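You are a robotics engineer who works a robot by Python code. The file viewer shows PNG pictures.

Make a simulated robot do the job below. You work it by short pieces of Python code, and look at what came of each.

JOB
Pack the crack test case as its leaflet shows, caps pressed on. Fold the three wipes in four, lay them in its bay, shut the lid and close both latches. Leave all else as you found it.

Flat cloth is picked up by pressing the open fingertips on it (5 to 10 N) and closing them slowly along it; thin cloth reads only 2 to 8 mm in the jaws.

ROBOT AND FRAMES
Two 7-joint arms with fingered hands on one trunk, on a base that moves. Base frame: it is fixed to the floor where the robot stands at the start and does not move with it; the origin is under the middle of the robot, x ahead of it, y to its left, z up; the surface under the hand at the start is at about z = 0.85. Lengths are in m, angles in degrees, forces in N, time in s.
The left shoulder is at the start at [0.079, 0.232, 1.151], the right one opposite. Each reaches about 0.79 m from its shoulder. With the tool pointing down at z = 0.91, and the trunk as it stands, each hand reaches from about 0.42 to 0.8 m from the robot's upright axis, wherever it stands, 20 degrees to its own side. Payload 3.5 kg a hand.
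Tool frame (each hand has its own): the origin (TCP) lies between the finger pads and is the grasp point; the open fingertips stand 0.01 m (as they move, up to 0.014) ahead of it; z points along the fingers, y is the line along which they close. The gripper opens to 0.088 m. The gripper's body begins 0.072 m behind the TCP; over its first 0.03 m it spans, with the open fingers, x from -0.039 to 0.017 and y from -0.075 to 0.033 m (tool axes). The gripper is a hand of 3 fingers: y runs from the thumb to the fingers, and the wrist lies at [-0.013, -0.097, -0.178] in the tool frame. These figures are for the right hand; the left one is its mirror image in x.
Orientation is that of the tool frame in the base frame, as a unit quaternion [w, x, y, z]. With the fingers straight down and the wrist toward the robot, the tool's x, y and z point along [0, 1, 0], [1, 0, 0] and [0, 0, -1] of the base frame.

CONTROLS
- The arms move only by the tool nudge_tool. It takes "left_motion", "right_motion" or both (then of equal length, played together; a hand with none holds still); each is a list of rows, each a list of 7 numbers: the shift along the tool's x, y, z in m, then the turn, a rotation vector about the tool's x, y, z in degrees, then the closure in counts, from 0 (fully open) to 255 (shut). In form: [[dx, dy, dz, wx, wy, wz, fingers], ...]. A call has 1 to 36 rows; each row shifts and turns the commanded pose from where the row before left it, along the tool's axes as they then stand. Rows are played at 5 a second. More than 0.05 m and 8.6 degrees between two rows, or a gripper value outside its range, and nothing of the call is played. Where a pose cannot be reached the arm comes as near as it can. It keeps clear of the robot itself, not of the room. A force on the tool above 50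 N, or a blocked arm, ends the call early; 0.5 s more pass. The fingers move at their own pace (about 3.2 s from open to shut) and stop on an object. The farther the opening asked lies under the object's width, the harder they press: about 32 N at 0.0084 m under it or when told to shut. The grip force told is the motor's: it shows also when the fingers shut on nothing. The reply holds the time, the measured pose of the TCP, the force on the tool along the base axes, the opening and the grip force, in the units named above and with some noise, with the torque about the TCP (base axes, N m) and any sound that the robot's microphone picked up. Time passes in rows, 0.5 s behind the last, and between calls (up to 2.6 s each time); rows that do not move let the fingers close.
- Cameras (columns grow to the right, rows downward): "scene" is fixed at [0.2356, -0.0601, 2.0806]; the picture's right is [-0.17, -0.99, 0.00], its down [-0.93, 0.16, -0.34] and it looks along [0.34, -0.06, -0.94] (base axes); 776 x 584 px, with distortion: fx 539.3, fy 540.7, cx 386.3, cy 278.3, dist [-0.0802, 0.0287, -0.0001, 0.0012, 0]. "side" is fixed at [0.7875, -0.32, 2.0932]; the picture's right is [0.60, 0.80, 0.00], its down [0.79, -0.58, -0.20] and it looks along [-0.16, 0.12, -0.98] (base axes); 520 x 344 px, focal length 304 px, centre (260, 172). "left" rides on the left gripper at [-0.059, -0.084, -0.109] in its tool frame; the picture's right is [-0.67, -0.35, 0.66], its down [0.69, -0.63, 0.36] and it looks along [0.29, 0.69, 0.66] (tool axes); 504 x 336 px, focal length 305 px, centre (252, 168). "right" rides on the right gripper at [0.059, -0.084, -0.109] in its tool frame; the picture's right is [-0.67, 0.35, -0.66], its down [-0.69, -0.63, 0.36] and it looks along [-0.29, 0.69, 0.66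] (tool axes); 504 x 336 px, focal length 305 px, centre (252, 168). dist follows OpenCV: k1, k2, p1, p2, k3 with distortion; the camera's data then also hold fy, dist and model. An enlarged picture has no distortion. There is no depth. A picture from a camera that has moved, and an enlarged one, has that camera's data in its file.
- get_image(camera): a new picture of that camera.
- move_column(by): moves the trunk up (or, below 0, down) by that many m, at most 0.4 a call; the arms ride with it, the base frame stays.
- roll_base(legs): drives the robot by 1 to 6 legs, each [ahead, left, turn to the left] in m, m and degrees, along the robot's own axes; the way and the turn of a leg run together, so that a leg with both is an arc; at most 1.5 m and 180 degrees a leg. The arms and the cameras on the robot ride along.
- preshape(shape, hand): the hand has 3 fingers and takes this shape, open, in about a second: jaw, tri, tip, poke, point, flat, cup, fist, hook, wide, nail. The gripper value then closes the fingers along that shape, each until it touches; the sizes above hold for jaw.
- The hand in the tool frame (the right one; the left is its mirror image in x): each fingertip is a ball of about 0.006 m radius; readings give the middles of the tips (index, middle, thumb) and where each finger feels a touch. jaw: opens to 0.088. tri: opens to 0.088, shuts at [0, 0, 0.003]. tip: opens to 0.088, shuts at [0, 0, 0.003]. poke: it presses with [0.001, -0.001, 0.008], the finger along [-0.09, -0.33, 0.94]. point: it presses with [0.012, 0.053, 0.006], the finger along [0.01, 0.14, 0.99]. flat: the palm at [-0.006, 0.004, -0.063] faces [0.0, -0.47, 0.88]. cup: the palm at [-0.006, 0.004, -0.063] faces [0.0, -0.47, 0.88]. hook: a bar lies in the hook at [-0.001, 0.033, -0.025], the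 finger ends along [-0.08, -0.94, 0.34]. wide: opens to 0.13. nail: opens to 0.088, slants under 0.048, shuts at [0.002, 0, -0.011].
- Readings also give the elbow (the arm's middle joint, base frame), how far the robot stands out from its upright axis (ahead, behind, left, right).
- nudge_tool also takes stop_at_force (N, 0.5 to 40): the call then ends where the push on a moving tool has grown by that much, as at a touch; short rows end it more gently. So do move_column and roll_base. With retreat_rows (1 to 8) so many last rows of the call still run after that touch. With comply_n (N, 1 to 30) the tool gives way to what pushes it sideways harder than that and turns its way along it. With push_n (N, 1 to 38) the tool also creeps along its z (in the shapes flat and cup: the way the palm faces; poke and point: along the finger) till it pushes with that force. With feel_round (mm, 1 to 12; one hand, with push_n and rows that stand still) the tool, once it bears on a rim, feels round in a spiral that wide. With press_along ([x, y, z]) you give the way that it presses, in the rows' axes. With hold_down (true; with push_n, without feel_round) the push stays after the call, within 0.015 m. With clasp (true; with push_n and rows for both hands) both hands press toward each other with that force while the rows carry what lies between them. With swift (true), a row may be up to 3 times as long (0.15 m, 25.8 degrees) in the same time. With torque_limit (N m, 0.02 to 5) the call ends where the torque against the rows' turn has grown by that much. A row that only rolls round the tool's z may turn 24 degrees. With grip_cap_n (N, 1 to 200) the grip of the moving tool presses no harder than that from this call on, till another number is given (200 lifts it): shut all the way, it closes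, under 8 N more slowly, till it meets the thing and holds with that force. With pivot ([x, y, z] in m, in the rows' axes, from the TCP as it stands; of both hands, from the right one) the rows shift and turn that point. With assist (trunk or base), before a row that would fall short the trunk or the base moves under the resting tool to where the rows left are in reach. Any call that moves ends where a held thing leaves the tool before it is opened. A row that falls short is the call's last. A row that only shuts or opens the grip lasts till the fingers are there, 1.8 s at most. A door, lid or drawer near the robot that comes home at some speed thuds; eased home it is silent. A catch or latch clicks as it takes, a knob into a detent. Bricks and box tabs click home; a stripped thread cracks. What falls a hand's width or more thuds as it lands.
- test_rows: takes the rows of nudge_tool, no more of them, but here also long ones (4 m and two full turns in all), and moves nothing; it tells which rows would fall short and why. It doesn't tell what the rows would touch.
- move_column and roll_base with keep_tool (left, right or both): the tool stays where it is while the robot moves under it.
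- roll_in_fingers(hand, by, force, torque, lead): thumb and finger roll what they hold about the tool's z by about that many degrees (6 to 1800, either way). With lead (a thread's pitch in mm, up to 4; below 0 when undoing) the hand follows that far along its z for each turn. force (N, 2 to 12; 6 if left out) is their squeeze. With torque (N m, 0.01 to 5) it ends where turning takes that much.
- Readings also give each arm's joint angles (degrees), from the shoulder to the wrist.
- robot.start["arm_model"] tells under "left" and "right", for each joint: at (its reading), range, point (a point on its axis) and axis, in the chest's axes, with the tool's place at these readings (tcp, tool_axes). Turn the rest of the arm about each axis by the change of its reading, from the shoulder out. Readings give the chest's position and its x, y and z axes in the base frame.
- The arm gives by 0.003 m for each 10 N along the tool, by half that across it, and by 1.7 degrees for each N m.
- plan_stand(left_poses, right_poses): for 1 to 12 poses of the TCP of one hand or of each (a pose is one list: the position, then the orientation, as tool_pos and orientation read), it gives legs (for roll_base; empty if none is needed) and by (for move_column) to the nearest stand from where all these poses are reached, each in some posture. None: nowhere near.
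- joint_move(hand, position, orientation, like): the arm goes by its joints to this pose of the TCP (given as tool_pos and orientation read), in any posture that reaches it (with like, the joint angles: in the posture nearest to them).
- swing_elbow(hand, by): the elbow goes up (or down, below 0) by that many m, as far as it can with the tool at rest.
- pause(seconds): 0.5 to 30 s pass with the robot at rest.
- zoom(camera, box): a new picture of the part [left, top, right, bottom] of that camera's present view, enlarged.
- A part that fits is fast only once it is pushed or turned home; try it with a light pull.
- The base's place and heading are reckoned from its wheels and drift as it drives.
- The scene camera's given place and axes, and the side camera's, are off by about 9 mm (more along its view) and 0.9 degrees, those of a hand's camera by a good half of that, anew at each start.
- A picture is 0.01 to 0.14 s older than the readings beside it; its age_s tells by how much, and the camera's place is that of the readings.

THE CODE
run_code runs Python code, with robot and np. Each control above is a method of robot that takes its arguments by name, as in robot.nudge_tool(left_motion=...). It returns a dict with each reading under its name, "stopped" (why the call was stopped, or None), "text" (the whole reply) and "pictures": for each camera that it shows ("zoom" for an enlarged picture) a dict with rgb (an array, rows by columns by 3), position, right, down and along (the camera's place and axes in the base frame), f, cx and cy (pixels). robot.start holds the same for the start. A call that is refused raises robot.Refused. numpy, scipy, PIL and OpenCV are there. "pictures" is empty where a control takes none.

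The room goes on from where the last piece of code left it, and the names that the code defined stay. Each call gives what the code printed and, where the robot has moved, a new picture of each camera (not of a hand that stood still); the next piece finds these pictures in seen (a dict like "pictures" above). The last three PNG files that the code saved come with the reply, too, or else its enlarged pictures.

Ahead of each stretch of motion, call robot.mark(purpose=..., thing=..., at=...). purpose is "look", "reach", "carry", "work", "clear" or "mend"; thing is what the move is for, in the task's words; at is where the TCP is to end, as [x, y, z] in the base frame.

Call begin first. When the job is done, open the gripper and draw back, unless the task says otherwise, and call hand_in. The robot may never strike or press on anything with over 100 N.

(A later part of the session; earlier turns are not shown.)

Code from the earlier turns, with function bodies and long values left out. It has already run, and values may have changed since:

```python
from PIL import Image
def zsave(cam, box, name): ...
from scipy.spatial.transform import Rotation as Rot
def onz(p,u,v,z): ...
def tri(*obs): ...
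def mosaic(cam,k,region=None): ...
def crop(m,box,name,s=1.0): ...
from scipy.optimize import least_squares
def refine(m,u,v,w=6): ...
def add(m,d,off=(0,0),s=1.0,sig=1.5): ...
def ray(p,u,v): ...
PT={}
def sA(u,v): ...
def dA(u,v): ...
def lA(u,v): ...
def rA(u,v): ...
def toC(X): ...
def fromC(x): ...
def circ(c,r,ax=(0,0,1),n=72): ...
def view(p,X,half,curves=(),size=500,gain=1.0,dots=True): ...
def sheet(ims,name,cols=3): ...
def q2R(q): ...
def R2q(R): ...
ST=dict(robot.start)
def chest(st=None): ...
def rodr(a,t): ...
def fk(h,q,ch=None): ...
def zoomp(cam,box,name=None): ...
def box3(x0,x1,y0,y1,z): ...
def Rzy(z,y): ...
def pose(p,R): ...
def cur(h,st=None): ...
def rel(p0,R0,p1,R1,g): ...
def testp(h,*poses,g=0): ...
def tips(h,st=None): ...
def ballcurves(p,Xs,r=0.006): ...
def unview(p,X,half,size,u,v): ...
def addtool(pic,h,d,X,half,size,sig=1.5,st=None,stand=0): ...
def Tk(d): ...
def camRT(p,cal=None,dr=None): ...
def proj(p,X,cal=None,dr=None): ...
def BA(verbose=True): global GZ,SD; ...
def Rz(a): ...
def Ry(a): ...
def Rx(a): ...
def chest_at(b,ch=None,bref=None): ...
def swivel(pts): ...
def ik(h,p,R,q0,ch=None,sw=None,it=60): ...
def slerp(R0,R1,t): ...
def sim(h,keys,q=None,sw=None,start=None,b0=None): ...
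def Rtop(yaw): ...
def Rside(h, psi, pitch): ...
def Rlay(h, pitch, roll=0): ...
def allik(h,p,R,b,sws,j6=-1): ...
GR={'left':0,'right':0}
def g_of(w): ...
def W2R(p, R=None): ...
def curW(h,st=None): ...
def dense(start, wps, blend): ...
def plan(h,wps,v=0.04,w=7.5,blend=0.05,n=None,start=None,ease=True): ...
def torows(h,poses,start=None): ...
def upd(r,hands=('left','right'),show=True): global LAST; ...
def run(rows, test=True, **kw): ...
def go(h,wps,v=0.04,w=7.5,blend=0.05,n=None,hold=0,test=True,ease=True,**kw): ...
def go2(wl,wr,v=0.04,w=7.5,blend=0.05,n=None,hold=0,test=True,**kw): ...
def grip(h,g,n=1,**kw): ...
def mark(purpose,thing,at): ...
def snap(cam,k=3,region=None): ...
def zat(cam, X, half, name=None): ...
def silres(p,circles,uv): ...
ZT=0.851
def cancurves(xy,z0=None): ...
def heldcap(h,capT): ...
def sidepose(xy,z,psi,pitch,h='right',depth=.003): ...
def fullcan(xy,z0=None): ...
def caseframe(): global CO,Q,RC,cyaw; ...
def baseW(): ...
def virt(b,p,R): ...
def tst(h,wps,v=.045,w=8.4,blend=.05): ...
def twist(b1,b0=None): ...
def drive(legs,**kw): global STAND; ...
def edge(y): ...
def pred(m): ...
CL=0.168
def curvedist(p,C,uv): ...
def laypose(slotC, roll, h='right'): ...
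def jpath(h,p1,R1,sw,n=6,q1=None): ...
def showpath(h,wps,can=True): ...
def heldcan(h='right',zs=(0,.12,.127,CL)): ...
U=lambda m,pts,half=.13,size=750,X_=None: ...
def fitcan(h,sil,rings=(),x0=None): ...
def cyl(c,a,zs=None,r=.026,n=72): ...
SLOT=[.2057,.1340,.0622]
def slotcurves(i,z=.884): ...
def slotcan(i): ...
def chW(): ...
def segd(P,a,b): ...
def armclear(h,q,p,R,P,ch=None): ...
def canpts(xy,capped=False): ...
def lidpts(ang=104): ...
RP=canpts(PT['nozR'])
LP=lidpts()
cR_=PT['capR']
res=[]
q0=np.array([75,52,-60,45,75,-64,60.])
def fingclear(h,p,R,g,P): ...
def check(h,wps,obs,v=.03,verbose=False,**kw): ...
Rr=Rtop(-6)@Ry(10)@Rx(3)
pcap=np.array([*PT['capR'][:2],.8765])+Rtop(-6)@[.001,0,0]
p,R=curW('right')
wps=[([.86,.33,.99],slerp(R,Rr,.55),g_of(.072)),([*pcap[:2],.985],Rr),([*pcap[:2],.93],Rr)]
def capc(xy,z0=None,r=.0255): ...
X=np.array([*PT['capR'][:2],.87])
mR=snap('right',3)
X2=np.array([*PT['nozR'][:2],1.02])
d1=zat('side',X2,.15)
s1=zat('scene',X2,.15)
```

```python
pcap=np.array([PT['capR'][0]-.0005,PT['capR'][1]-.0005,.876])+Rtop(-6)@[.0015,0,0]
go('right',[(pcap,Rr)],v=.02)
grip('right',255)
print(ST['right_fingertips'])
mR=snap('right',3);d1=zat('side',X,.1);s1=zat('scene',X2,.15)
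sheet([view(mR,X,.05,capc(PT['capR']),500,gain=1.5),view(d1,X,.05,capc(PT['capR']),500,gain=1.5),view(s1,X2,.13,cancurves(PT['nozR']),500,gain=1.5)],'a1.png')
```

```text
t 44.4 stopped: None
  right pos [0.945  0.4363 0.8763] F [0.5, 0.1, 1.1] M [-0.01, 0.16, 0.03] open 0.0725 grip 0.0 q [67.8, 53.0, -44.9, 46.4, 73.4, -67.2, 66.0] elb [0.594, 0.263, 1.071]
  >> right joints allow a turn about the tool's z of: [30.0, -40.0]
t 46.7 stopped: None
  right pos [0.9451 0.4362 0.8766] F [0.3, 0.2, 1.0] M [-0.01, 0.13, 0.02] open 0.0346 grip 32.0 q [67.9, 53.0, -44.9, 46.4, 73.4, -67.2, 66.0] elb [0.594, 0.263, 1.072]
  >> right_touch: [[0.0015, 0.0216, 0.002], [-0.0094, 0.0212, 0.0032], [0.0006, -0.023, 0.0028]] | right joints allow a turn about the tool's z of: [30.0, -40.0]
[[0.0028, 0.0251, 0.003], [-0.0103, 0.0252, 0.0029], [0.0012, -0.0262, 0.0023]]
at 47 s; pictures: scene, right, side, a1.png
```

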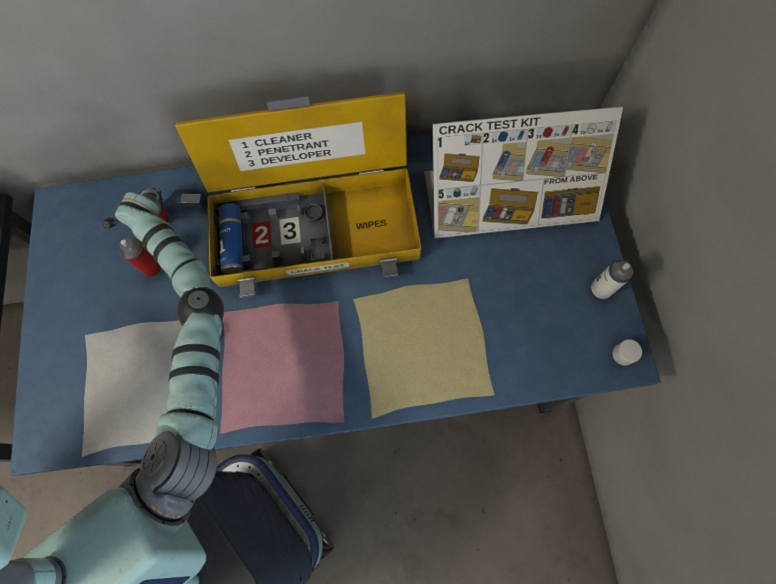

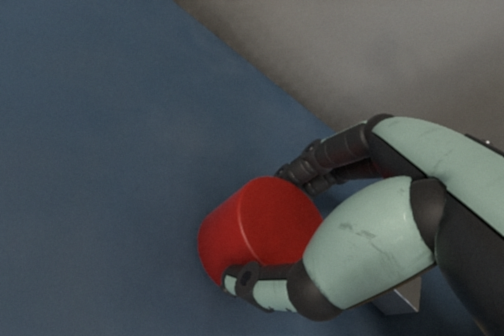

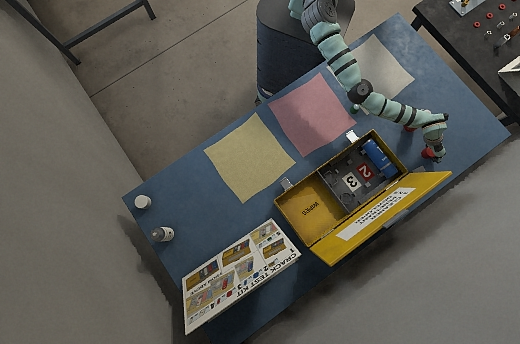

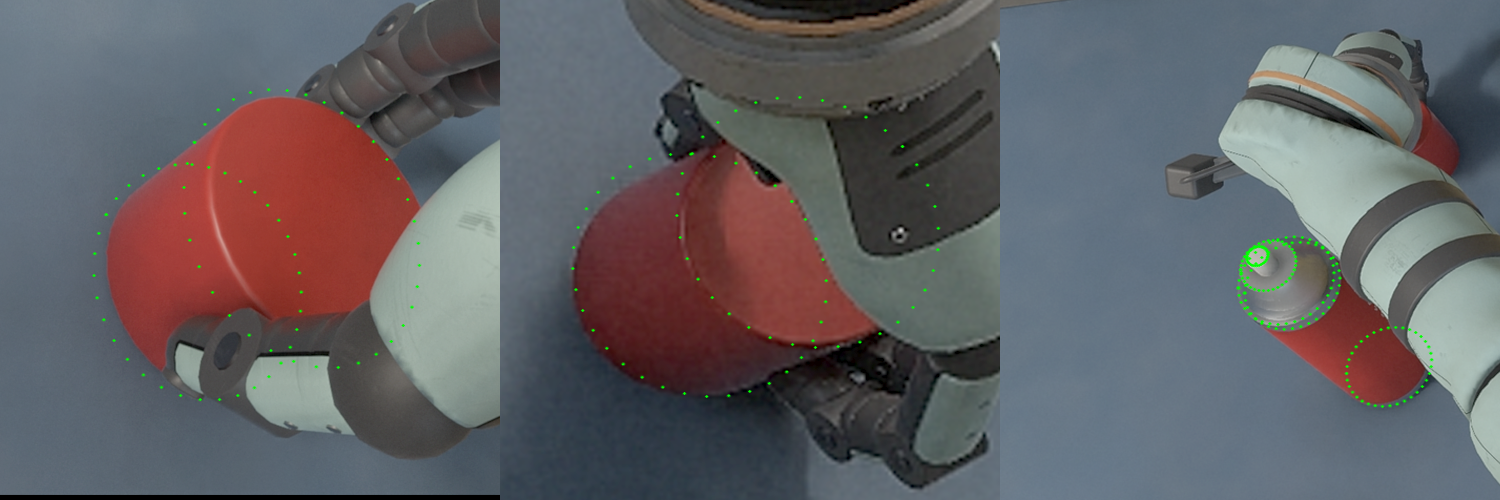

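```python
def fitcap(h,sil,tops=(),c0=None,a0=None):
    p,R=curW(h)
    def mk(x):
        a=a0+np.array([x[3],x[4],0]);return c0+x[:3],a/np.linalg.norm(a)
    def cc(c,a): return [circ(c+a*z,.0255,a,144) for z in(0,.04)]
    def f(x):
        c,a=mk(x);c,a=p+R@c,R@a
        sc_=lambda m:1000*np.linalg.norm(c-camRT(m)[1])/m['f']
        r=[silres(m,cc(c,a),uv)*sc_(m) for m,uv in sil]+[curvedist(m,circ(c+a*.0397,.025,a,144),uv)*sc_(m) for m,uv in tops]
        return np.concatenate(r+[x/[.005,.004,.004,.08,.05]])
    s=least_squares(f,np.zeros(5),jac='3-point',x_scale=[.001]*3+[.01]*2)
    c,a=mk(s.x);print('res',np.round(s.fun[:-5],1),'\ntool',c,a,'world',p+R@c,R@a);return c,a
p,R=curW('right')
capT=R.T@(np.array([*PT['capR'][:2],ZT])-p);capA=R.T@[0,0,1.]
capT,capA=fitcap('right',[(mR,U(mR,[(108,255),(120,205),(175,157),(240,110),(285,96),(340,115),(390,165),(125,325),(160,368)],.05,500)),(d1,U(d1,[(73,290),(95,215),(150,182),(110,365),(190,393),(260,375)],.05,500))],[(mR,U(mR,[(212,190),(222,245),(250,293)],.05,500)),(d1,U(d1,[(184,230),(215,305),(300,345)],.05,500))],capT,capA)
def cappose(xy,z,yaw_extra=0,h='right'):
    p,R=curW(h);Al=Rot.align_vectors([[0,0,1]],[R@capA])[0].as_matrix();R1=Rz(yaw_extra)@Al@R
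    return np.array([*xy[:2],z])-R1@capT,R1
cRd=PT['nozR'].copy()
po,Ro=cappose(cRd,1.02,-24)
wps=[(p+[0,0,.1],R),([p[0]-.02,p[1],1.05],slerp(R,Ro,.3)),(po+[.01,0,.022],Ro),(po,Ro)]
check('right',wps,dict(can=RP,lid=LP),blend=.04)
mark('carry','red cap',po-[0,0,.04])
go('right',wps,blend=.04,hold=2)
def heldcap(h='right'):
    p,R=curW(h);return [circ(p+R@(capT+capA*z),.0255,R@capA) for z in(0,.04)]
X=np.array([*cRd[:2],1.0]);mR=snap('right',3);d1=zat('side',X,.1);s1=zat('scene',X,.1)
sheet([view(m,X,.075,heldcap()+cancurves(cRd),500,gain=1.5) for m in(mR,d1,s1)]+[view(m,X,.075,[],500,gain=1.5) for m in(mR,d1,s1)],'a1.png')
```

```text
res [-0.1  0.6 -0.  -0.8 -1.8 -2.7 -2.9 -1.  -1.6  0.5 -1.9 -4.5  1.3 -1.4 -3.5 -0.6 -0.7 -1.4 -1.1 -0.8 -2.3] 
tool [-0.0062  0.0016  0.0227] [ 0.1546 -0.0241 -0.9877] world [0.9453 0.4341 0.8531] [ 0.025  -0.0233  0.9994]
{'can': (0.02, 'fing', '10/10'), 'lid': (0.106, 'palm', '1/10')} end q [  79.   69.  -50.   93.   98. -124.  139.] elb [0.59 0.21 1.15] | [7] every row is in reach
t 49.1 stopped: None
  right pos [0.8108 0.4576 1.0437] F [-0.1, -0.5, 2.1] M [0.24, 0.14, -0.09] open 0.0325 grip 31.7 q [79.8, 69.8, -51.3, 93.5, 98.8, -124.6, 140.5] elb [0.59, 0.21, 1.158]
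  >> right_touch: [[0.0024, 0.0208, 0.0036], [-0.01, 0.022, 0.0036], [-0.0039, -0.0229, 0.0008]] | right joints allow a turn about the tool's z of: [30.0, -170.0]
at 49 s; pictures: scene, right, side, a1.png
```

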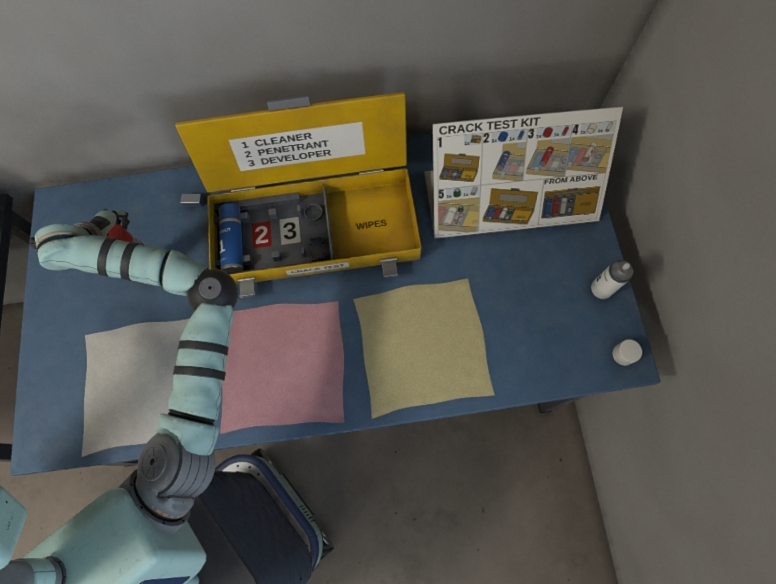

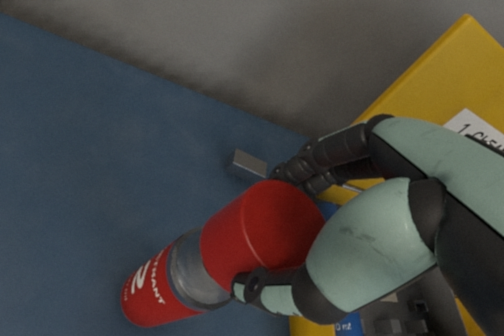

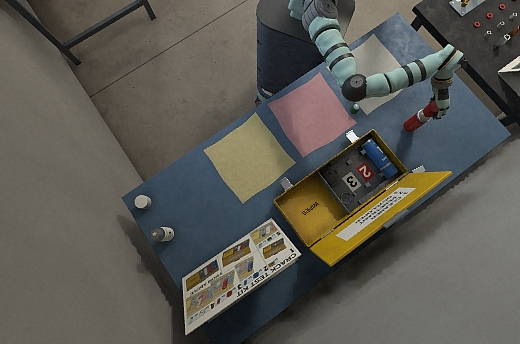

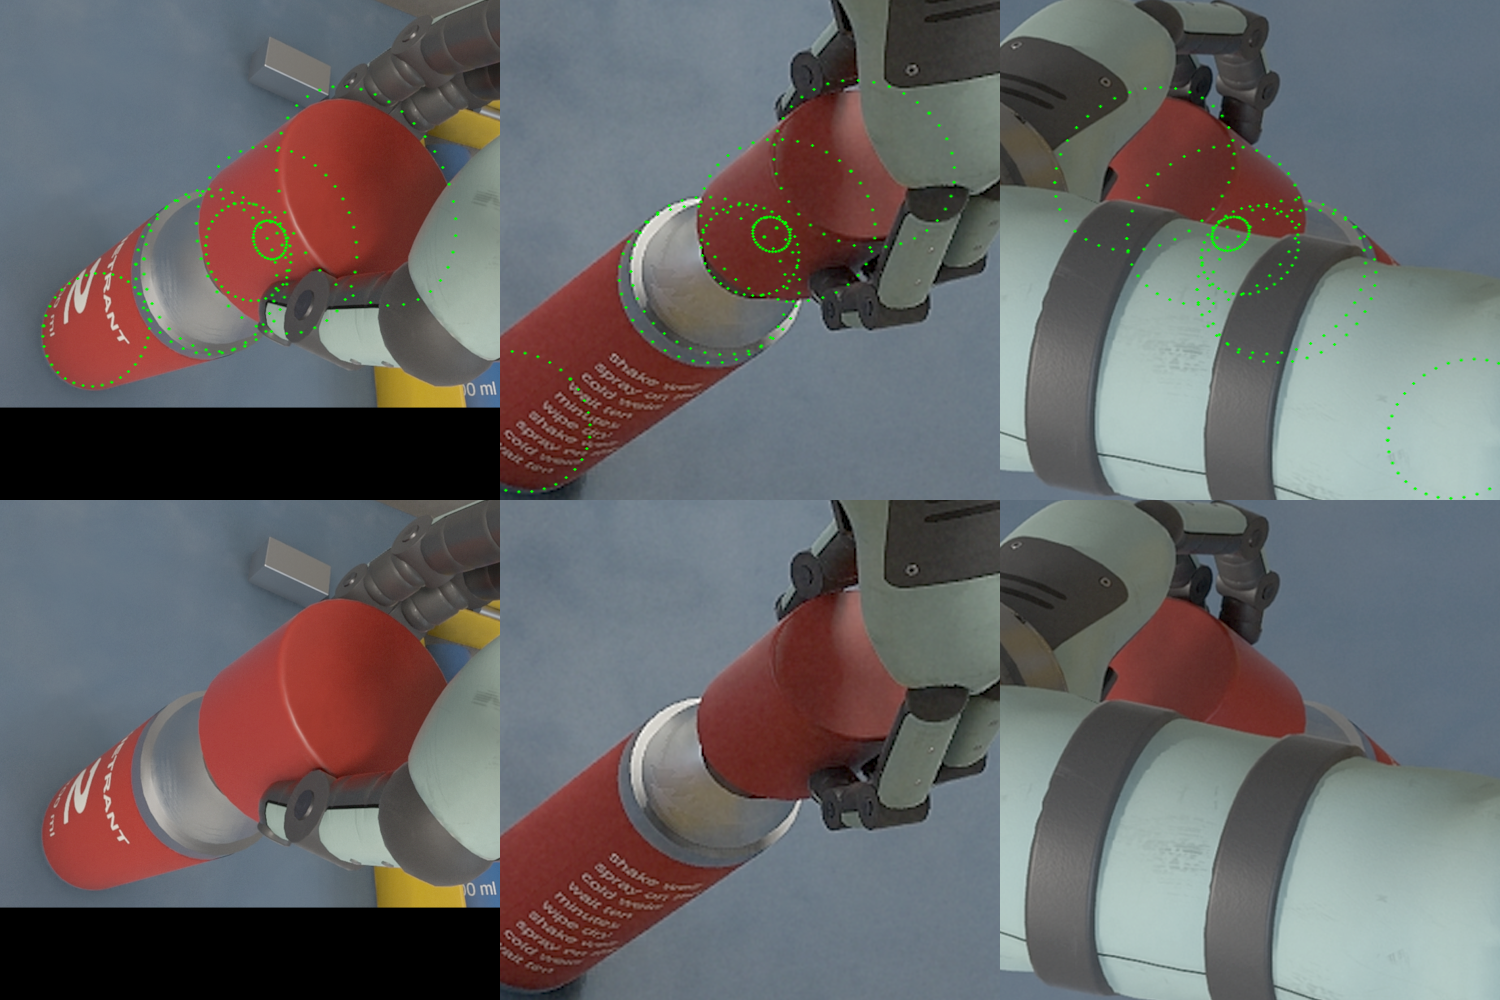

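```python
def fitcap(h,sil,tops=(),c0=None,a0=None):
    p,R=curW(h)
    def mk(x):
        a=a0+np.array([x[3],x[4],0]);return c0+x[:3],a/np.linalg.norm(a)
    def f(x):
        c,a=mk(x);c,a=p+R@c,R@a
        sc_=lambda m:1000*np.linalg.norm(c-camRT(m)[1])/m['f']
        cc=[circ(c,.0252+x[5],a,144),circ(c+a*.04,.0245+x[6],a,144)]
        r=[silres(m,cc,uv)*sc_(m) for m,uv in sil]+[curvedist(m,circ(c+a*.0397,.024+x[6],a,144),uv)*sc_(m) for m,uv in tops]
        return np.concatenate(r+[x/[.005,.004,.004,.08,.05,.002,.002]])
    s=least_squares(f,np.zeros(7),jac='3-point',x_scale=[.001]*3+[.01]*2+[.001]*2)
    c,a=mk(s.x);print('res',np.round(s.fun[:-7],1),'\ntool',c,a,'world',p+R@c,R@a,s.x[5:]);return c,a
V=lambda m,pts:(m,U(m,pts,.075,500))
capT,capA=fitcap('right',[V(mR,[(199,228),(207,187),(250,145),(295,110),(340,99),(390,115),(430,155),(446,185),(215,280),(250,318)]),V(d1,[(198,212),(210,175),(250,137),(290,107),(335,93),(215,272),(260,297),(300,299)]),V(s1,[(170,97),(215,115),(265,152),(300,195),(305,225)])],[V(mR,[(279,168),(290,220),(322,262)]),V(d1,[(275,160),(300,215),(350,237)]),V(s1,[(238,160),(215,215)])],capT,capA)
uv=U(mR,[(43,330),(55,285),(100,245),(160,203),(195,191),(70,385),(130,382),(205,361)],.075,500)
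s=least_squares(lambda x:silres(mR,[circ([*x,ZT+z],.026) for z in(0,.128)],uv),cRd[:2],jac='3-point',x_scale=.001);print(s.x,cRd,np.round(s.fun,1))
```

```text
res [ 0.1  0.6  0.9  1.8 -0.6 -0.6  0.2  0.9 -0.9 -0.9 -0.4  0.   1.   0.8 -1.5  1.5 -0.1 -1.3 -0.6 -0.6 -0.  -0.5  0.5  1.   0.3 -1.5 -0.6 -0.3 -1.6  1.5  1.2] 
tool [-0.0074  0.0021  0.0242] [ 0.1536 -0.04   -0.9873] world [0.8105 0.4536 1.0187] [-0.0178  0.0129  0.9998] [-0.0003 -0.0004]
[0.811  0.4554] [0.811  0.4537 1.0102] [-9.4  5.   9.8  3.1 -3.6 -0.9  4.6  4.3]
at 49 s; pictures: none, as the robot has not moved
```

```python
cRd[:2]=[.811,.4542]
a=cappose(cRd,1.008);b=cappose(cRd,.974)
mark('work','red cap',cappose(cRd,.978)[0])
go('right',[a,b],v=.005,ease=False,stop_at_force=8)
p,R=curW('right');zb=(p+R@capT);print('cap bottom',zb)
if zb[2]<.983:
    grip('right',255,n=7,push_n=22,press_along=[float(x) for x in R.T@[0,0,-1]])
    p,R=curW('right');print('cap bottom',p+R@capT)
```

```text
t 51.6 stopped: stopped in row 9 (right hand): the force on the tool changed by as much as was asked; the commanded pose now lies on the row's line, as far along as the tool got
  right pos [0.8113 0.4582 1.0045] F [-0.9, -1.4, 1.8] M [0.25, 0.07, 0.01] open 0.0348 grip 32.1 q [75.2, 69.0, -51.5, 93.9, 94.4, -119.3, 139.3] elb [0.59, 0.207, 1.14]
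  >> right_touch: [[0.0026, 0.023, 0.0027], [-0.0102, 0.0237, 0.0033], [-0.0021, -0.0262, 0.0022]] | right joints allow a turn about the tool's z of: [30.0, -170.0] | heard: snap | stopped in row 9 (right hand): the force on the tool changed by as much as was asked; the commanded pose now lies on the row's line, as far along as the tool got
cap bottom [0.8104 0.4545 0.9794]
t 53.2 stopped: None
  right pos [0.8101 0.458  1.003 ] F [1.0, -2.4, 21.6] M [0.25, 0.16, 0.17] open 0.0351 grip 31.8 q [74.6, 68.8, -51.4, 93.8, 93.2, -118.4, 138.9] elb [0.59, 0.206, 1.137]
  >> right_touch: [[0.0029, 0.0226, 0.0025], [-0.0099, 0.0234, 0.0028], [-0.0007, -0.0263, 0.0022]] | right joints allow a turn about the tool's z of: [30.0, -170.0]
cap bottom [0.8095 0.4544 0.9779]
at 53 s; pictures: scene, right, side
```

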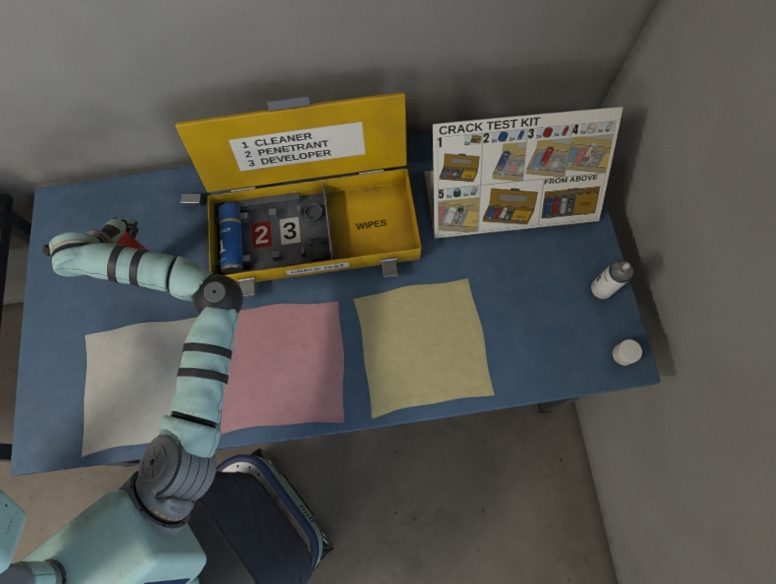

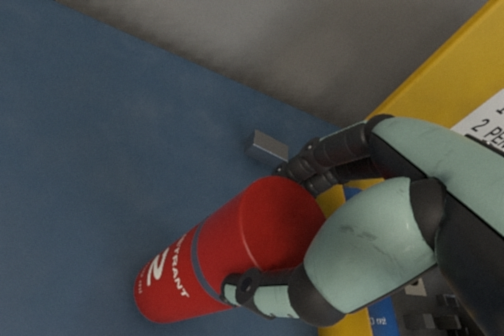

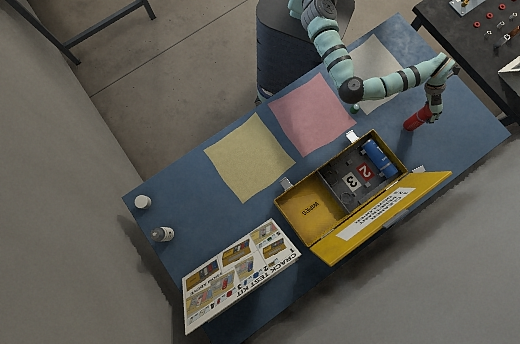

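```python
p,R=curW('right');up=R.T@[0,0,1.]
mark('work','red cap',p+[0,0,.007])
run({'right':[[*map(float,up*.005),0,0,0,255]]*3+[[0,0,0,0,0,0,255]]*2},False)
z=zat('right',[*cRd[:2],.96],.09);d1=zat('side',X,.1)
sheet([view(m,X,.08,cancurves(cRd)[:3],500,gain=1.6) for m in (z,d1)],'a2.png',2)
def boxpts(x0,x1,y0,y1,z0,z1,s=.012):
    g=lambda a,b:np.linspace(a,b,max(2,int((b-a)/s)+1))
    return np.array([[x,y,z] for x in g(x0,x1) for y in g(y0,y1) for z in g(z0,z1) if x in(x0,x1) or y in(y0,y1)])
CP=np.array([fromC(x) for x in np.vstack([boxpts(-.11,.11,-.25,.25,.89,.918),boxpts(-.158,-.115,.15,.19,.895,.903),boxpts(-.158,-.115,-.19,-.15,.895,.903)])])
TBL=np.array([[x,y,ZT] for x in np.arange(.345,1.05,.02) for y in np.arange(-.7,.8,.02)])
LOU=np.vstack([circ([*PT['loupe'][:2],z],r,n=12) for z,r in((.878,.018),(.891,.014))])
p,R=curW('right');cxy=(p+R@capT)[:2];print(cxy)
RPc=canpts(cxy,True)
GRs=GR['right'];GR['right']=g_of(.075)
for psi in(45,60,70):
    pg,Rg=sidepose(cxy,.930,psi,12,depth=.002)
    wps=[([*cxy,1.003],Rside('right',60,65),g_of(.08)),([*cxy,.997],Rside('right',(60+psi)/2,45)),([*cxy,.97],Rside('right',psi,22)),(pg,Rg)]
    check('right',wps,dict(can=RPc,case=CP,table=TBL,loupe=LOU),blend=.04)
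GR['right']=GRs
```

```text
t 54.4 stopped: None
  right pos [0.8109 0.4579 1.0071] F [-0.7, -0.4, -0.6] M [0.03, -0.03, -0.05] open 0.0351 grip 31.7 q [75.5, 69.2, -51.5, 94.0, 94.7, -119.5, 139.4] elb [0.59, 0.206, 1.141]
  >> right_touch: [[0.0025, 0.0229, 0.0023], [-0.0109, 0.0232, 0.003], [0.0007, -0.0261, 0.002]] | right joints allow a turn about the tool's z of: [30.0, -170.0]
[0.8101 0.4543]
{'can': (0.01, 'fing', '1/12'), 'case': (0.086, 'palm', '12/12'), 'table': (0.012, 'upper', '12/12'), 'loupe': (0.009, 'fore', '12/12')} end q [ 20.  45. -17. 110.  -5. -69. 172.] elb [0.47 0.16 0.92] | [9] every row is in reach
{'can': (0.01, 'fing', '1/12'), 'case': (0.057, 'ring', '12/12'), 'table': (0.051, 'fore', '12/12'), 'loupe': (0.021, 'fore', '12/12')} end q [ 18.  58. -20. 108.  -5. -46. 172.] elb [0.48 0.11 0.97] | [9] every row is in reach
{'can': (0.01, 'fing', '1/12'), 'case': (0.034, 'ring', '12/12'), 'table': (0.053, 'disc', '12/12'), 'loupe': (0.029, 'fore', '12/12')} end q [ 17.  62. -18. 104.  -5. -29. 165.] elb [0.48 0.1  0.98] | [9] every row is in reach
at 54 s; pictures: scene, right, side, a2.png
```

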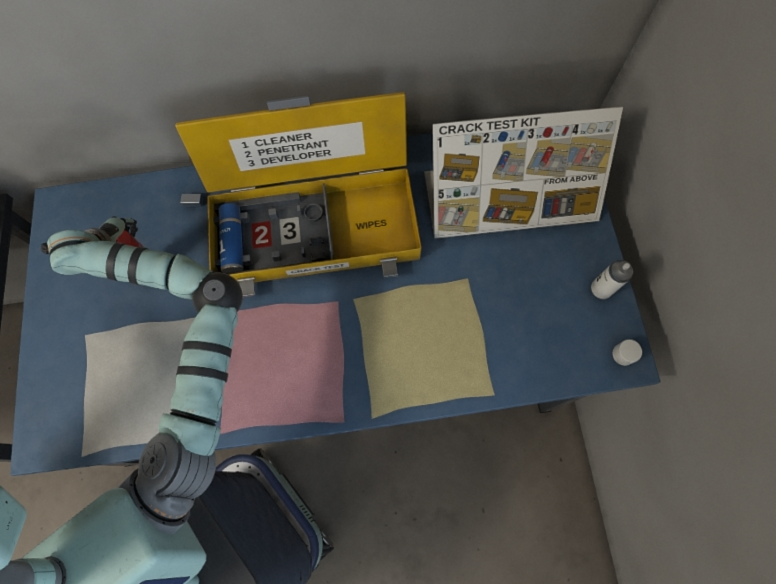

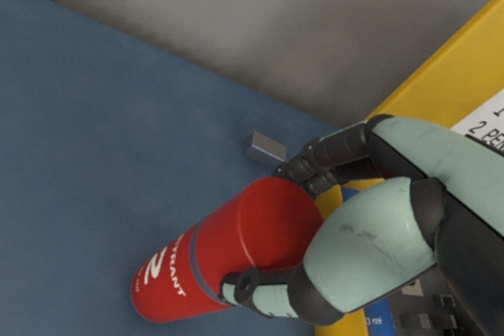

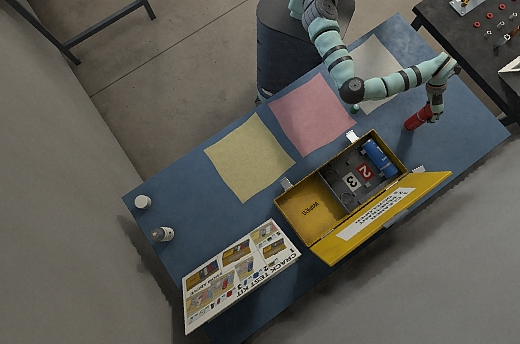

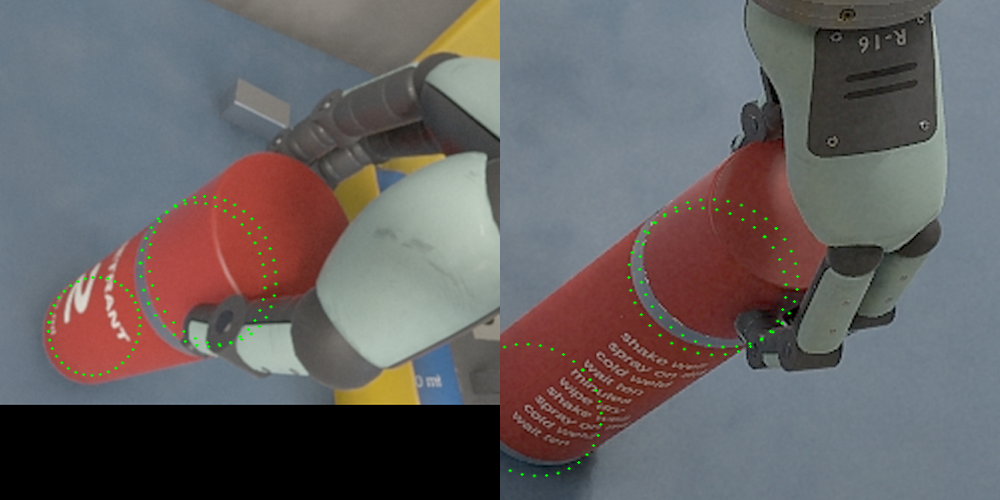

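```python
p,R=curW('right')
mark('work','red can',[p[0],p[1],1.0035])
go('right',[([p[0],p[1],1.0033],R)],v=.004,ease=False)
grip('right',g_of(.075),n=2)
pg,Rg=sidepose(cxy,.932,72,13,depth=.002)
mark('reach','red can',pg)
wps=[([*cxy,1.003],Rside('right',62,65),g_of(.08)),([*cxy,.997],Rside('right',67,45)),([*cxy,.965],Rside('right',72,20))]
go('right',wps,v=.03,blend=.04)
print(ST['right_fingertips'])
check('right',[(pg,Rg)],dict(can=RPc,case=CP,table=TBL,loupe=LOU))
```

```text
t 55.7 stopped: None
  right pos [0.8116 0.4584 1.0043] F [-1.1, 0.2, 4.5] M [0.12, -0.03, 0.1] open 0.0351 grip 31.8 q [75.2, 68.9, -51.6, 93.7, 94.1, -119.0, 139.1] elb [0.59, 0.207, 1.139]
  >> right_touch: [[0.0027, 0.0229, 0.003], [-0.0101, 0.0228, 0.0035], [-0.0011, -0.0259, 0.0011]] | right joints allow a turn about the tool's z of: [30.0, -170.0]
t 57.6 stopped: None
  right pos [0.8121 0.458  1.0025] F [-1.0, -0.8, 1.7] M [0.21, 0.0, 0.13] open 0.077 grip 0.1 q [75.0, 68.9, -51.6, 93.7, 94.0, -118.9, 139.1] elb [0.59, 0.207, 1.139]
  >> right joints allow a turn about the tool's z of: [30.0, -170.0]
t 60.5 stopped: None
  right pos [0.8094 0.4543 0.9654] F [0.5, 1.6, -2.2] M [0.39, -0.36, -0.17] open 0.0803 grip 0.1 q [19.5, 70.1, -16.9, 109.4, 21.0, -36.2, 148.4] elb [0.492, 0.085, 1.025]
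  >> right joints allow a turn about the tool's z of: [120.0, -340.0]
[[0.0044, 0.0449, 0.0039], [-0.0086, 0.0458, 0.0023], [0.0005, -0.046, 0.0017]]
{'can': (0.012, 'fing', '2/2'), 'case': (0.032, 'ring', '2/2'), 'table': (0.053, 'fore', '2/2'), 'loupe': (0.032, 'fore', '2/2')} end q [ 16.  58. -13. 103.   7. -25. 147.] elb [0.47 0.1  0.97] | [1] every row is in reach
at 60 s; pictures: scene, right, side
```

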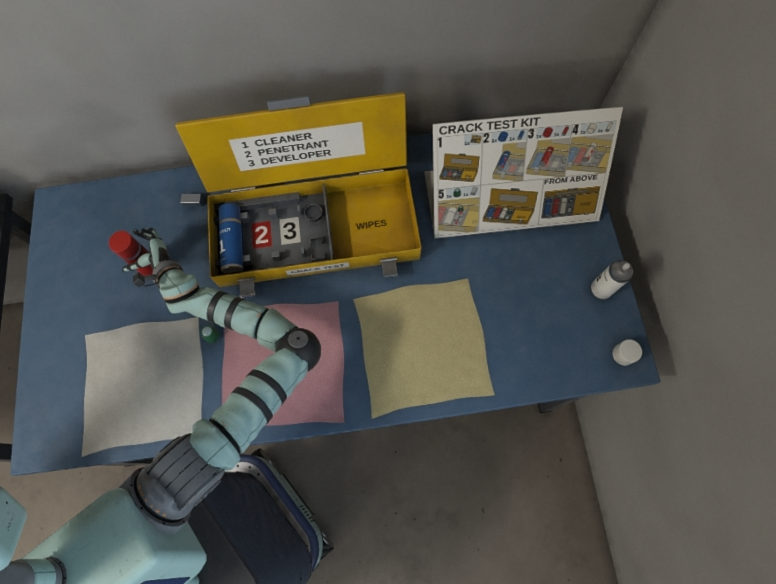

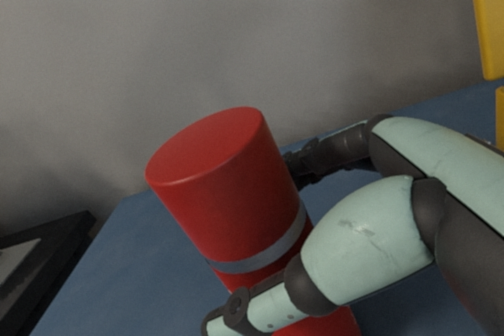

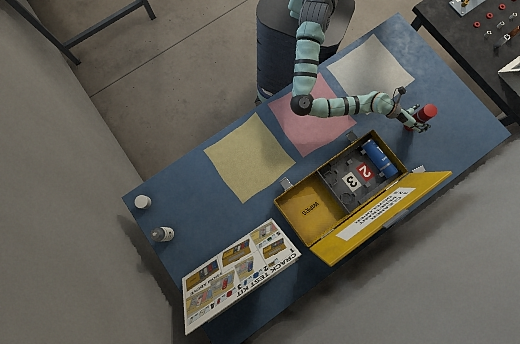

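```python
X=np.array([*cxy,1.0]);d1=zat('side',X,.1);s1=zat('scene',X,.1);z=zat('right',X,.09)
def fullcan(xy): return [circ([*xy[:2],ZT+z],r) for z,r in ((0,.026),(.12,.026),(.127,.0255),(.168,.0245))]
sheet([view(m,X,.06,fullcan(cxy),500,gain=1.6) for m in (z,d1,s1)],'a2.png')
# the cap's top centre from the red blob's upper face
def topcentre(m,X):
    c=proj(m,X);return c
go('right',[(pg,Rg)],v=.02)
grip('right',255)
print(ST['right_fingertips'])
```

```text
t 61.5 stopped: None
  right pos [0.8105 0.4555 0.9317] F [0.0, 2.6, -2.5] M [0.33, -0.49, -0.09] open 0.0803 grip 0.1 q [14.8, 58.0, -12.3, 104.1, 7.6, -26.1, 146.4] elb [0.467, 0.101, 0.966]
  >> right joints allow a turn about the tool's z of: [130.0, -340.0]
t 64.2 stopped: None
  right pos [0.8113 0.4559 0.932 ] F [-0.6, 2.1, -3.6] M [0.38, -0.56, -0.15] open 0.045 grip 32.3 q [15.0, 58.1, -12.5, 104.0, 7.8, -26.4, 146.4] elb [0.468, 0.102, 0.967]
  >> right_touch: [[0.0056, 0.028, 0.0019], [-0.0087, 0.0285, 0.0035], [0.0015, -0.0232, 0.0031]] | right joints allow a turn about the tool's z of: [130.0, -340.0]
[[0.0044, 0.0309, 0.0052], [-0.0091, 0.0313, 0.0033], [0.0003, -0.0259, 0.0029]]
at 64 s; pictures: scene, right, side, a2.png
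```

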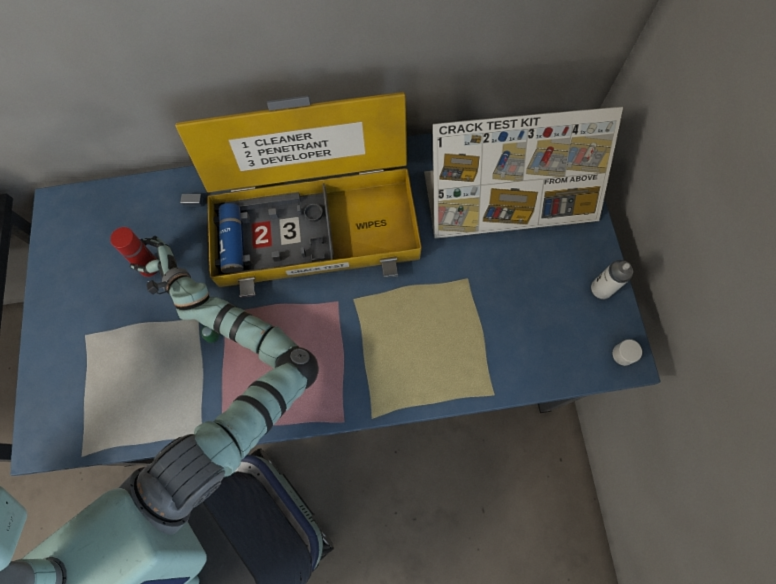

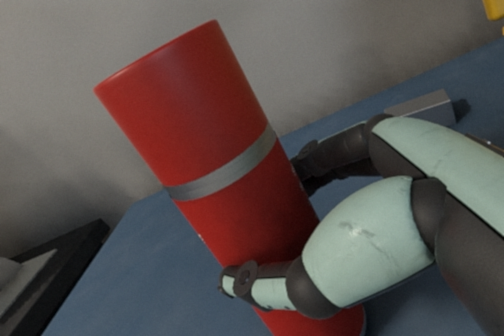

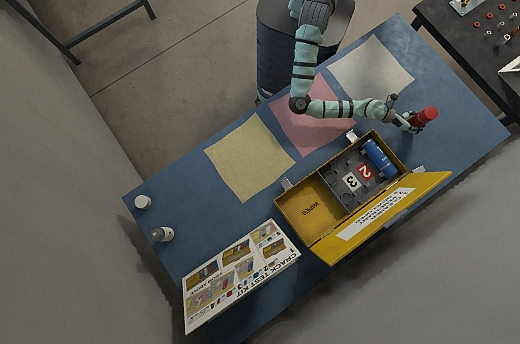

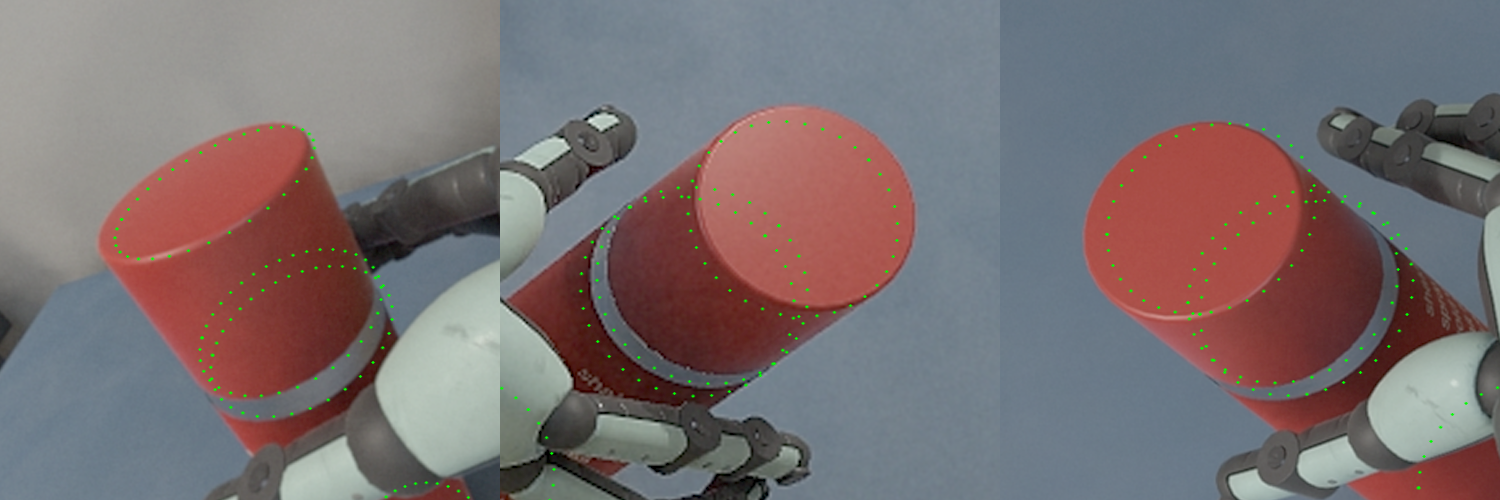

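```python
mR=snap('right',3);X=np.array([*cxy,.94]);d1=zat('side',X,.12);s1=zat('scene',X,.12)
Image.fromarray(mR['rgb']).save('a1.png')
T=tips('right')
sheet([view(m,X,.1,[],750,gain=1.6) for m in (d1,s1)],'a2.png',2)
```

```text
at 64 s; pictures: a1.png, a2.png
```

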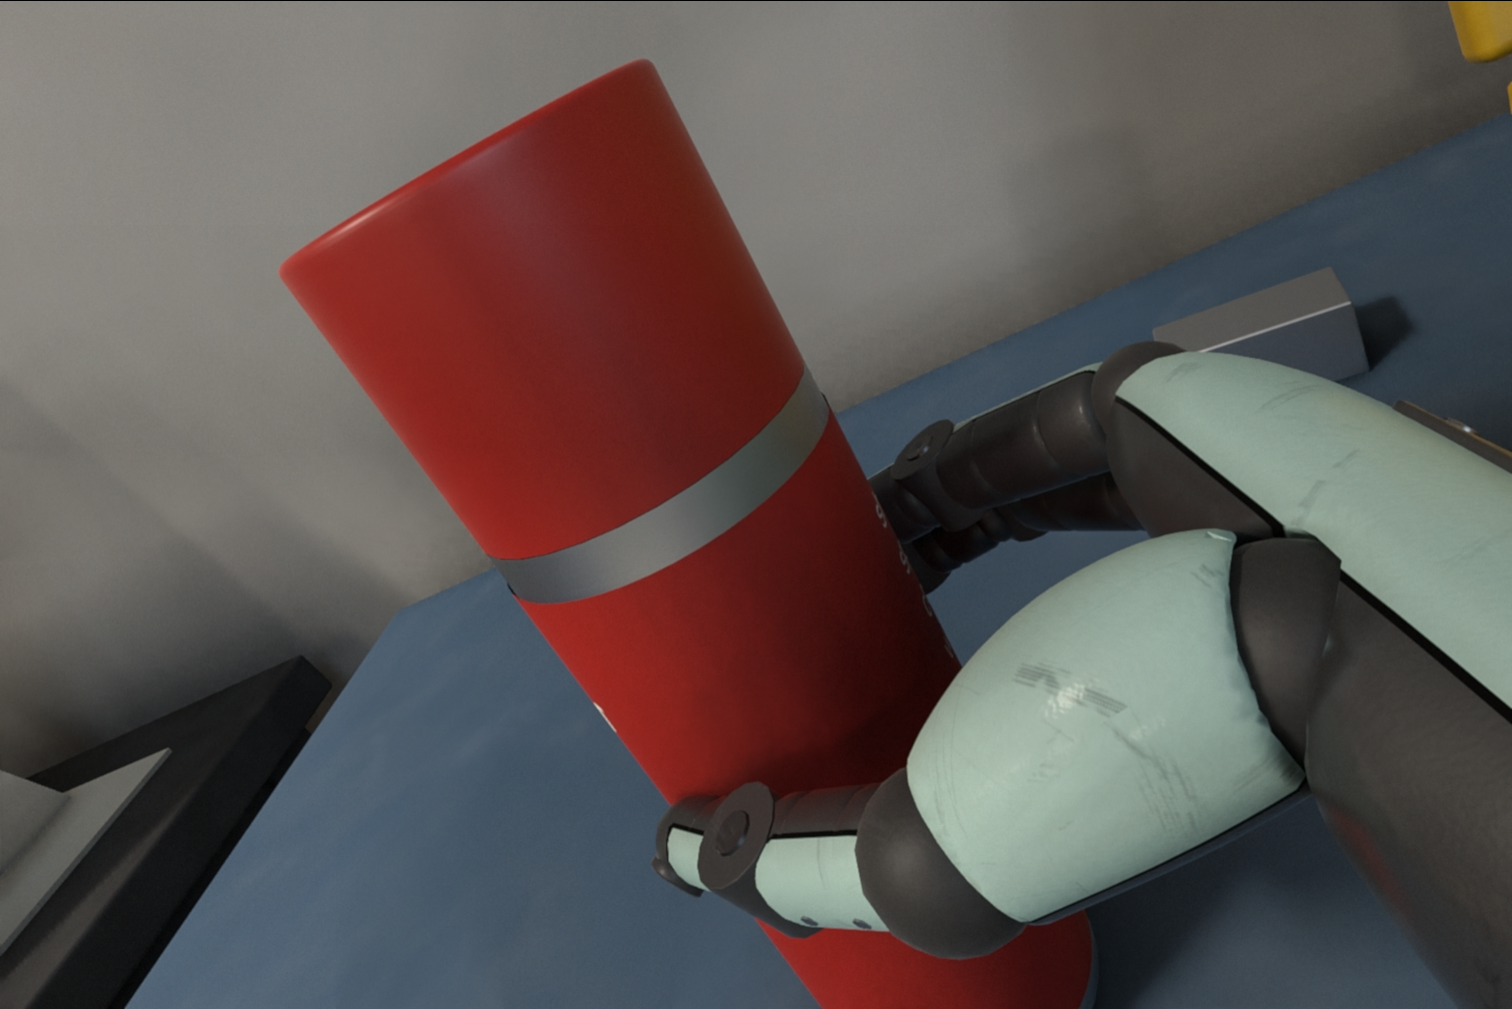

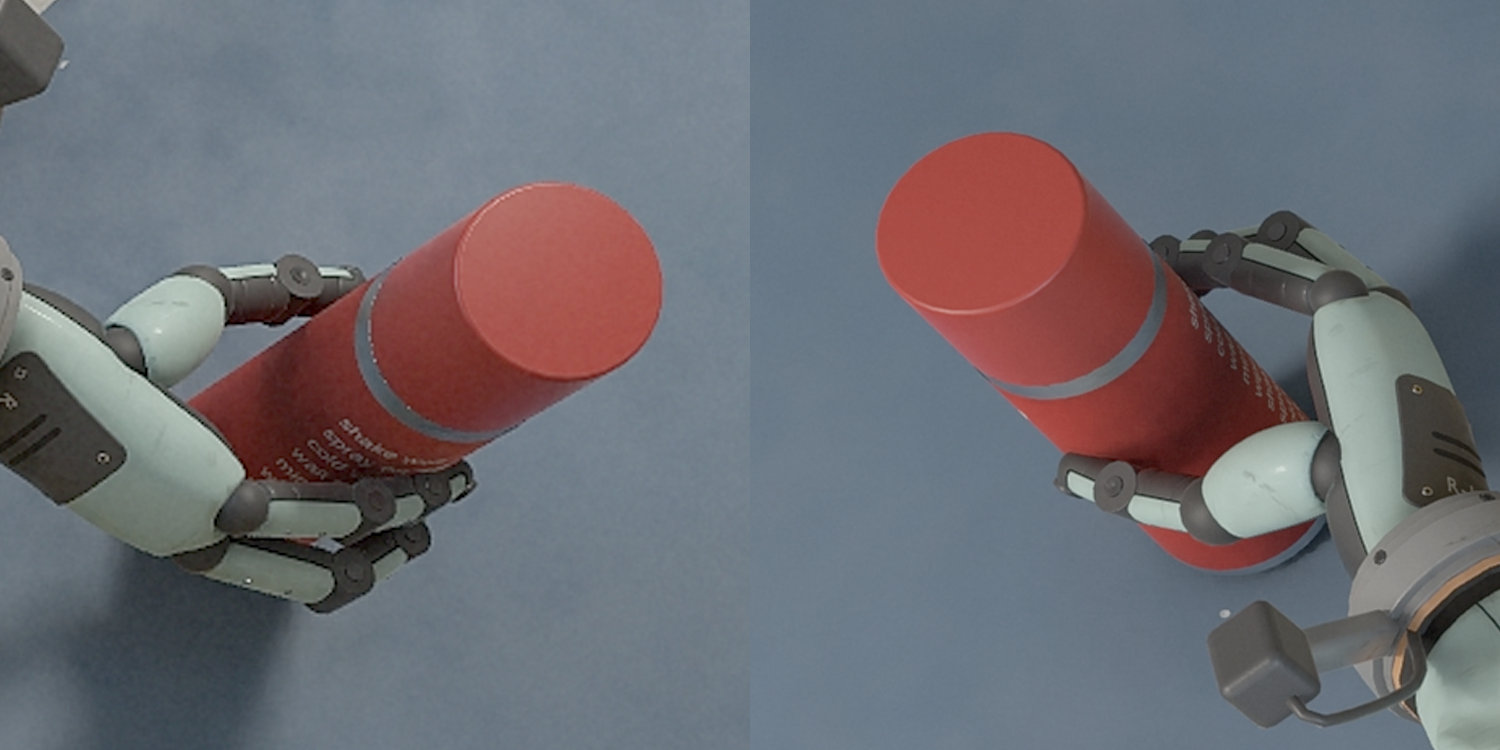

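```python
def cyl(c,a,zs=None,r=.026,n=72):
    zs=(0,.12,CL) if zs is None else zs
    return [circ(np.array(c)+np.array(a)*(z-CL/2),r if z<.125 else (.0255 if z<.14 else .025),a,n) for z in zs]
V=lambda m,pts:(m,U(m,pts,.1,750))
canC,canA=fitcan('right',[(mR,[(281,272),(485,553),(668,800),(820,1003),(655,68),(806,365),(958,660),(400,183),(530,113),(1098,970)]),V(d1,[(545,182),(640,222),(662,290),(630,360),(540,412),(420,243),(300,328),(195,397)]),V(s1,[(250,132),(160,172),(127,240),(160,305),(270,412),(320,162),(440,287),(470,573),(540,553)])],[(mR,.127,[(540,555),(680,492),(770,422)]),(mR,.120,[(560,602),(690,550),(790,475)])])
ph,Rh=laypose([0,SLOT[1],.955],20)
p,R=curW('right')
jw=jpath('right',ph,Rh,-85,q1=[67,73,-47,50,122,-132,155])
wps=[(p+[0,0,.05],R),(np.array([.80,.40,1.045]),slerp(R,Rh,.15)),(np.array([.80,.28,1.03]),slerp(R,Rh,.5)),(np.array([.82,.20,.99]),slerp(R,Rh,.85)),(ph,Rh)]
check('right',wps+[laypose([0,SLOT[1],.883],12)],dict(case=CP,lid=LP,loupe=LOU,table=TBL));showpath('right',wps)
```

```text
res mm [-0.6 -0.9 -0.3  0.1  2.8  1.1  0.7  1.4  0.7  0.2  0.7  1.9  1.3  1.8  0.4  1.  -0.2  0.4  0.4  0.1  1.2  1.8  1.4  0.1 -0.2  0.1 -1.1  0.6  1.2  1.7  0.5
  0.8  1.4]
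tool [ 0.0059  0.0031 -0.0008] [ 0.9669  0.0514 -0.2498] case: centre [-0.0291  0.4159  0.938 ] axis [ 0.0382 -0.0366  0.9986]
goal q [  68.   77.  -49.   46.  123. -138.  145.] 9.298671513102081e-08 3.471783224996022e-05
{'case': (0.05, 'ring', '1/21'), 'lid': (0.03, 'cam', '21/21'), 'loupe': (0.059, 'fore', '1/21'), 'table': (0.024, 'fing', '21/21')} end q [-66. 147.  29.  34. 164. -94. 118.] elb [0.55 0.22 1.23] | [15] every row is in reach
[0.811 0.453 0.976] q[ 17.  65. -12. 108.  16. -31. 149.] e0.000 elb[0.48 0.09 1.  ] wr[0.66 0.32 1.01] bot[0.81  0.456 0.898] top[0.818 0.45  1.066]
[0.802 0.407 1.032] q[ 14.  89.  -9. 115.  43. -41. 155.] e0.000 elb[0.49 0.05 1.12] wr[0.65 0.29 1.1 ] bot[0.787 0.403 0.956] top[0.825 0.411 1.119]
[0.8   0.357 1.04 ] q[  5. 112.  -7. 113.  65. -35. 155.] e0.000 elb[0.47 0.06 1.23] wr[0.66 0.26 1.15] bot[0.769 0.348 0.969] top[0.841 0.366 1.119]
[0.8   0.308 1.034] q[ -3. 133. -14. 107. 102. -24. 131.] e0.000 elb[0.46 0.12 1.32] wr[0.68 0.24 1.18] bot[0.754 0.296 0.972] top[0.858 0.32  1.102]
[0.804 0.267 1.023] q[ -8. 130.  -7.  97. 124. -45. 120.] e0.000 elb[0.47 0.12 1.31] wr[0.71 0.22 1.2 ] bot[0.745 0.253 0.973] top[0.875 0.279 1.077]
[0.812 0.234 1.007] q[-27. 133.   7.  82. 141. -62. 116.] e0.000 elb[0.49 0.14 1.3 ] wr[0.75 0.22 1.2 ] bot[0.743 0.222 0.972] top[0.893 0.243 1.043]
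[0.82  0.202 0.989] q[-48. 141.  15.  62. 159. -78. 112.] e0.000 elb[0.53 0.19 1.28] wr[0.8  0.21 1.19] bot[0.745 0.195 0.969] top[0.908 0.206 1.007]
[0.828 0.18  0.963] q[ -66.  147.   36.   34.  164. -102.  117.] e0.069 elb[0.55 0.22 1.23] wr[0.84 0.23 1.23] bot[0.75  0.178 0.958] top[0.918 0.177 0.965]
at 64 s; pictures: scene, side
```

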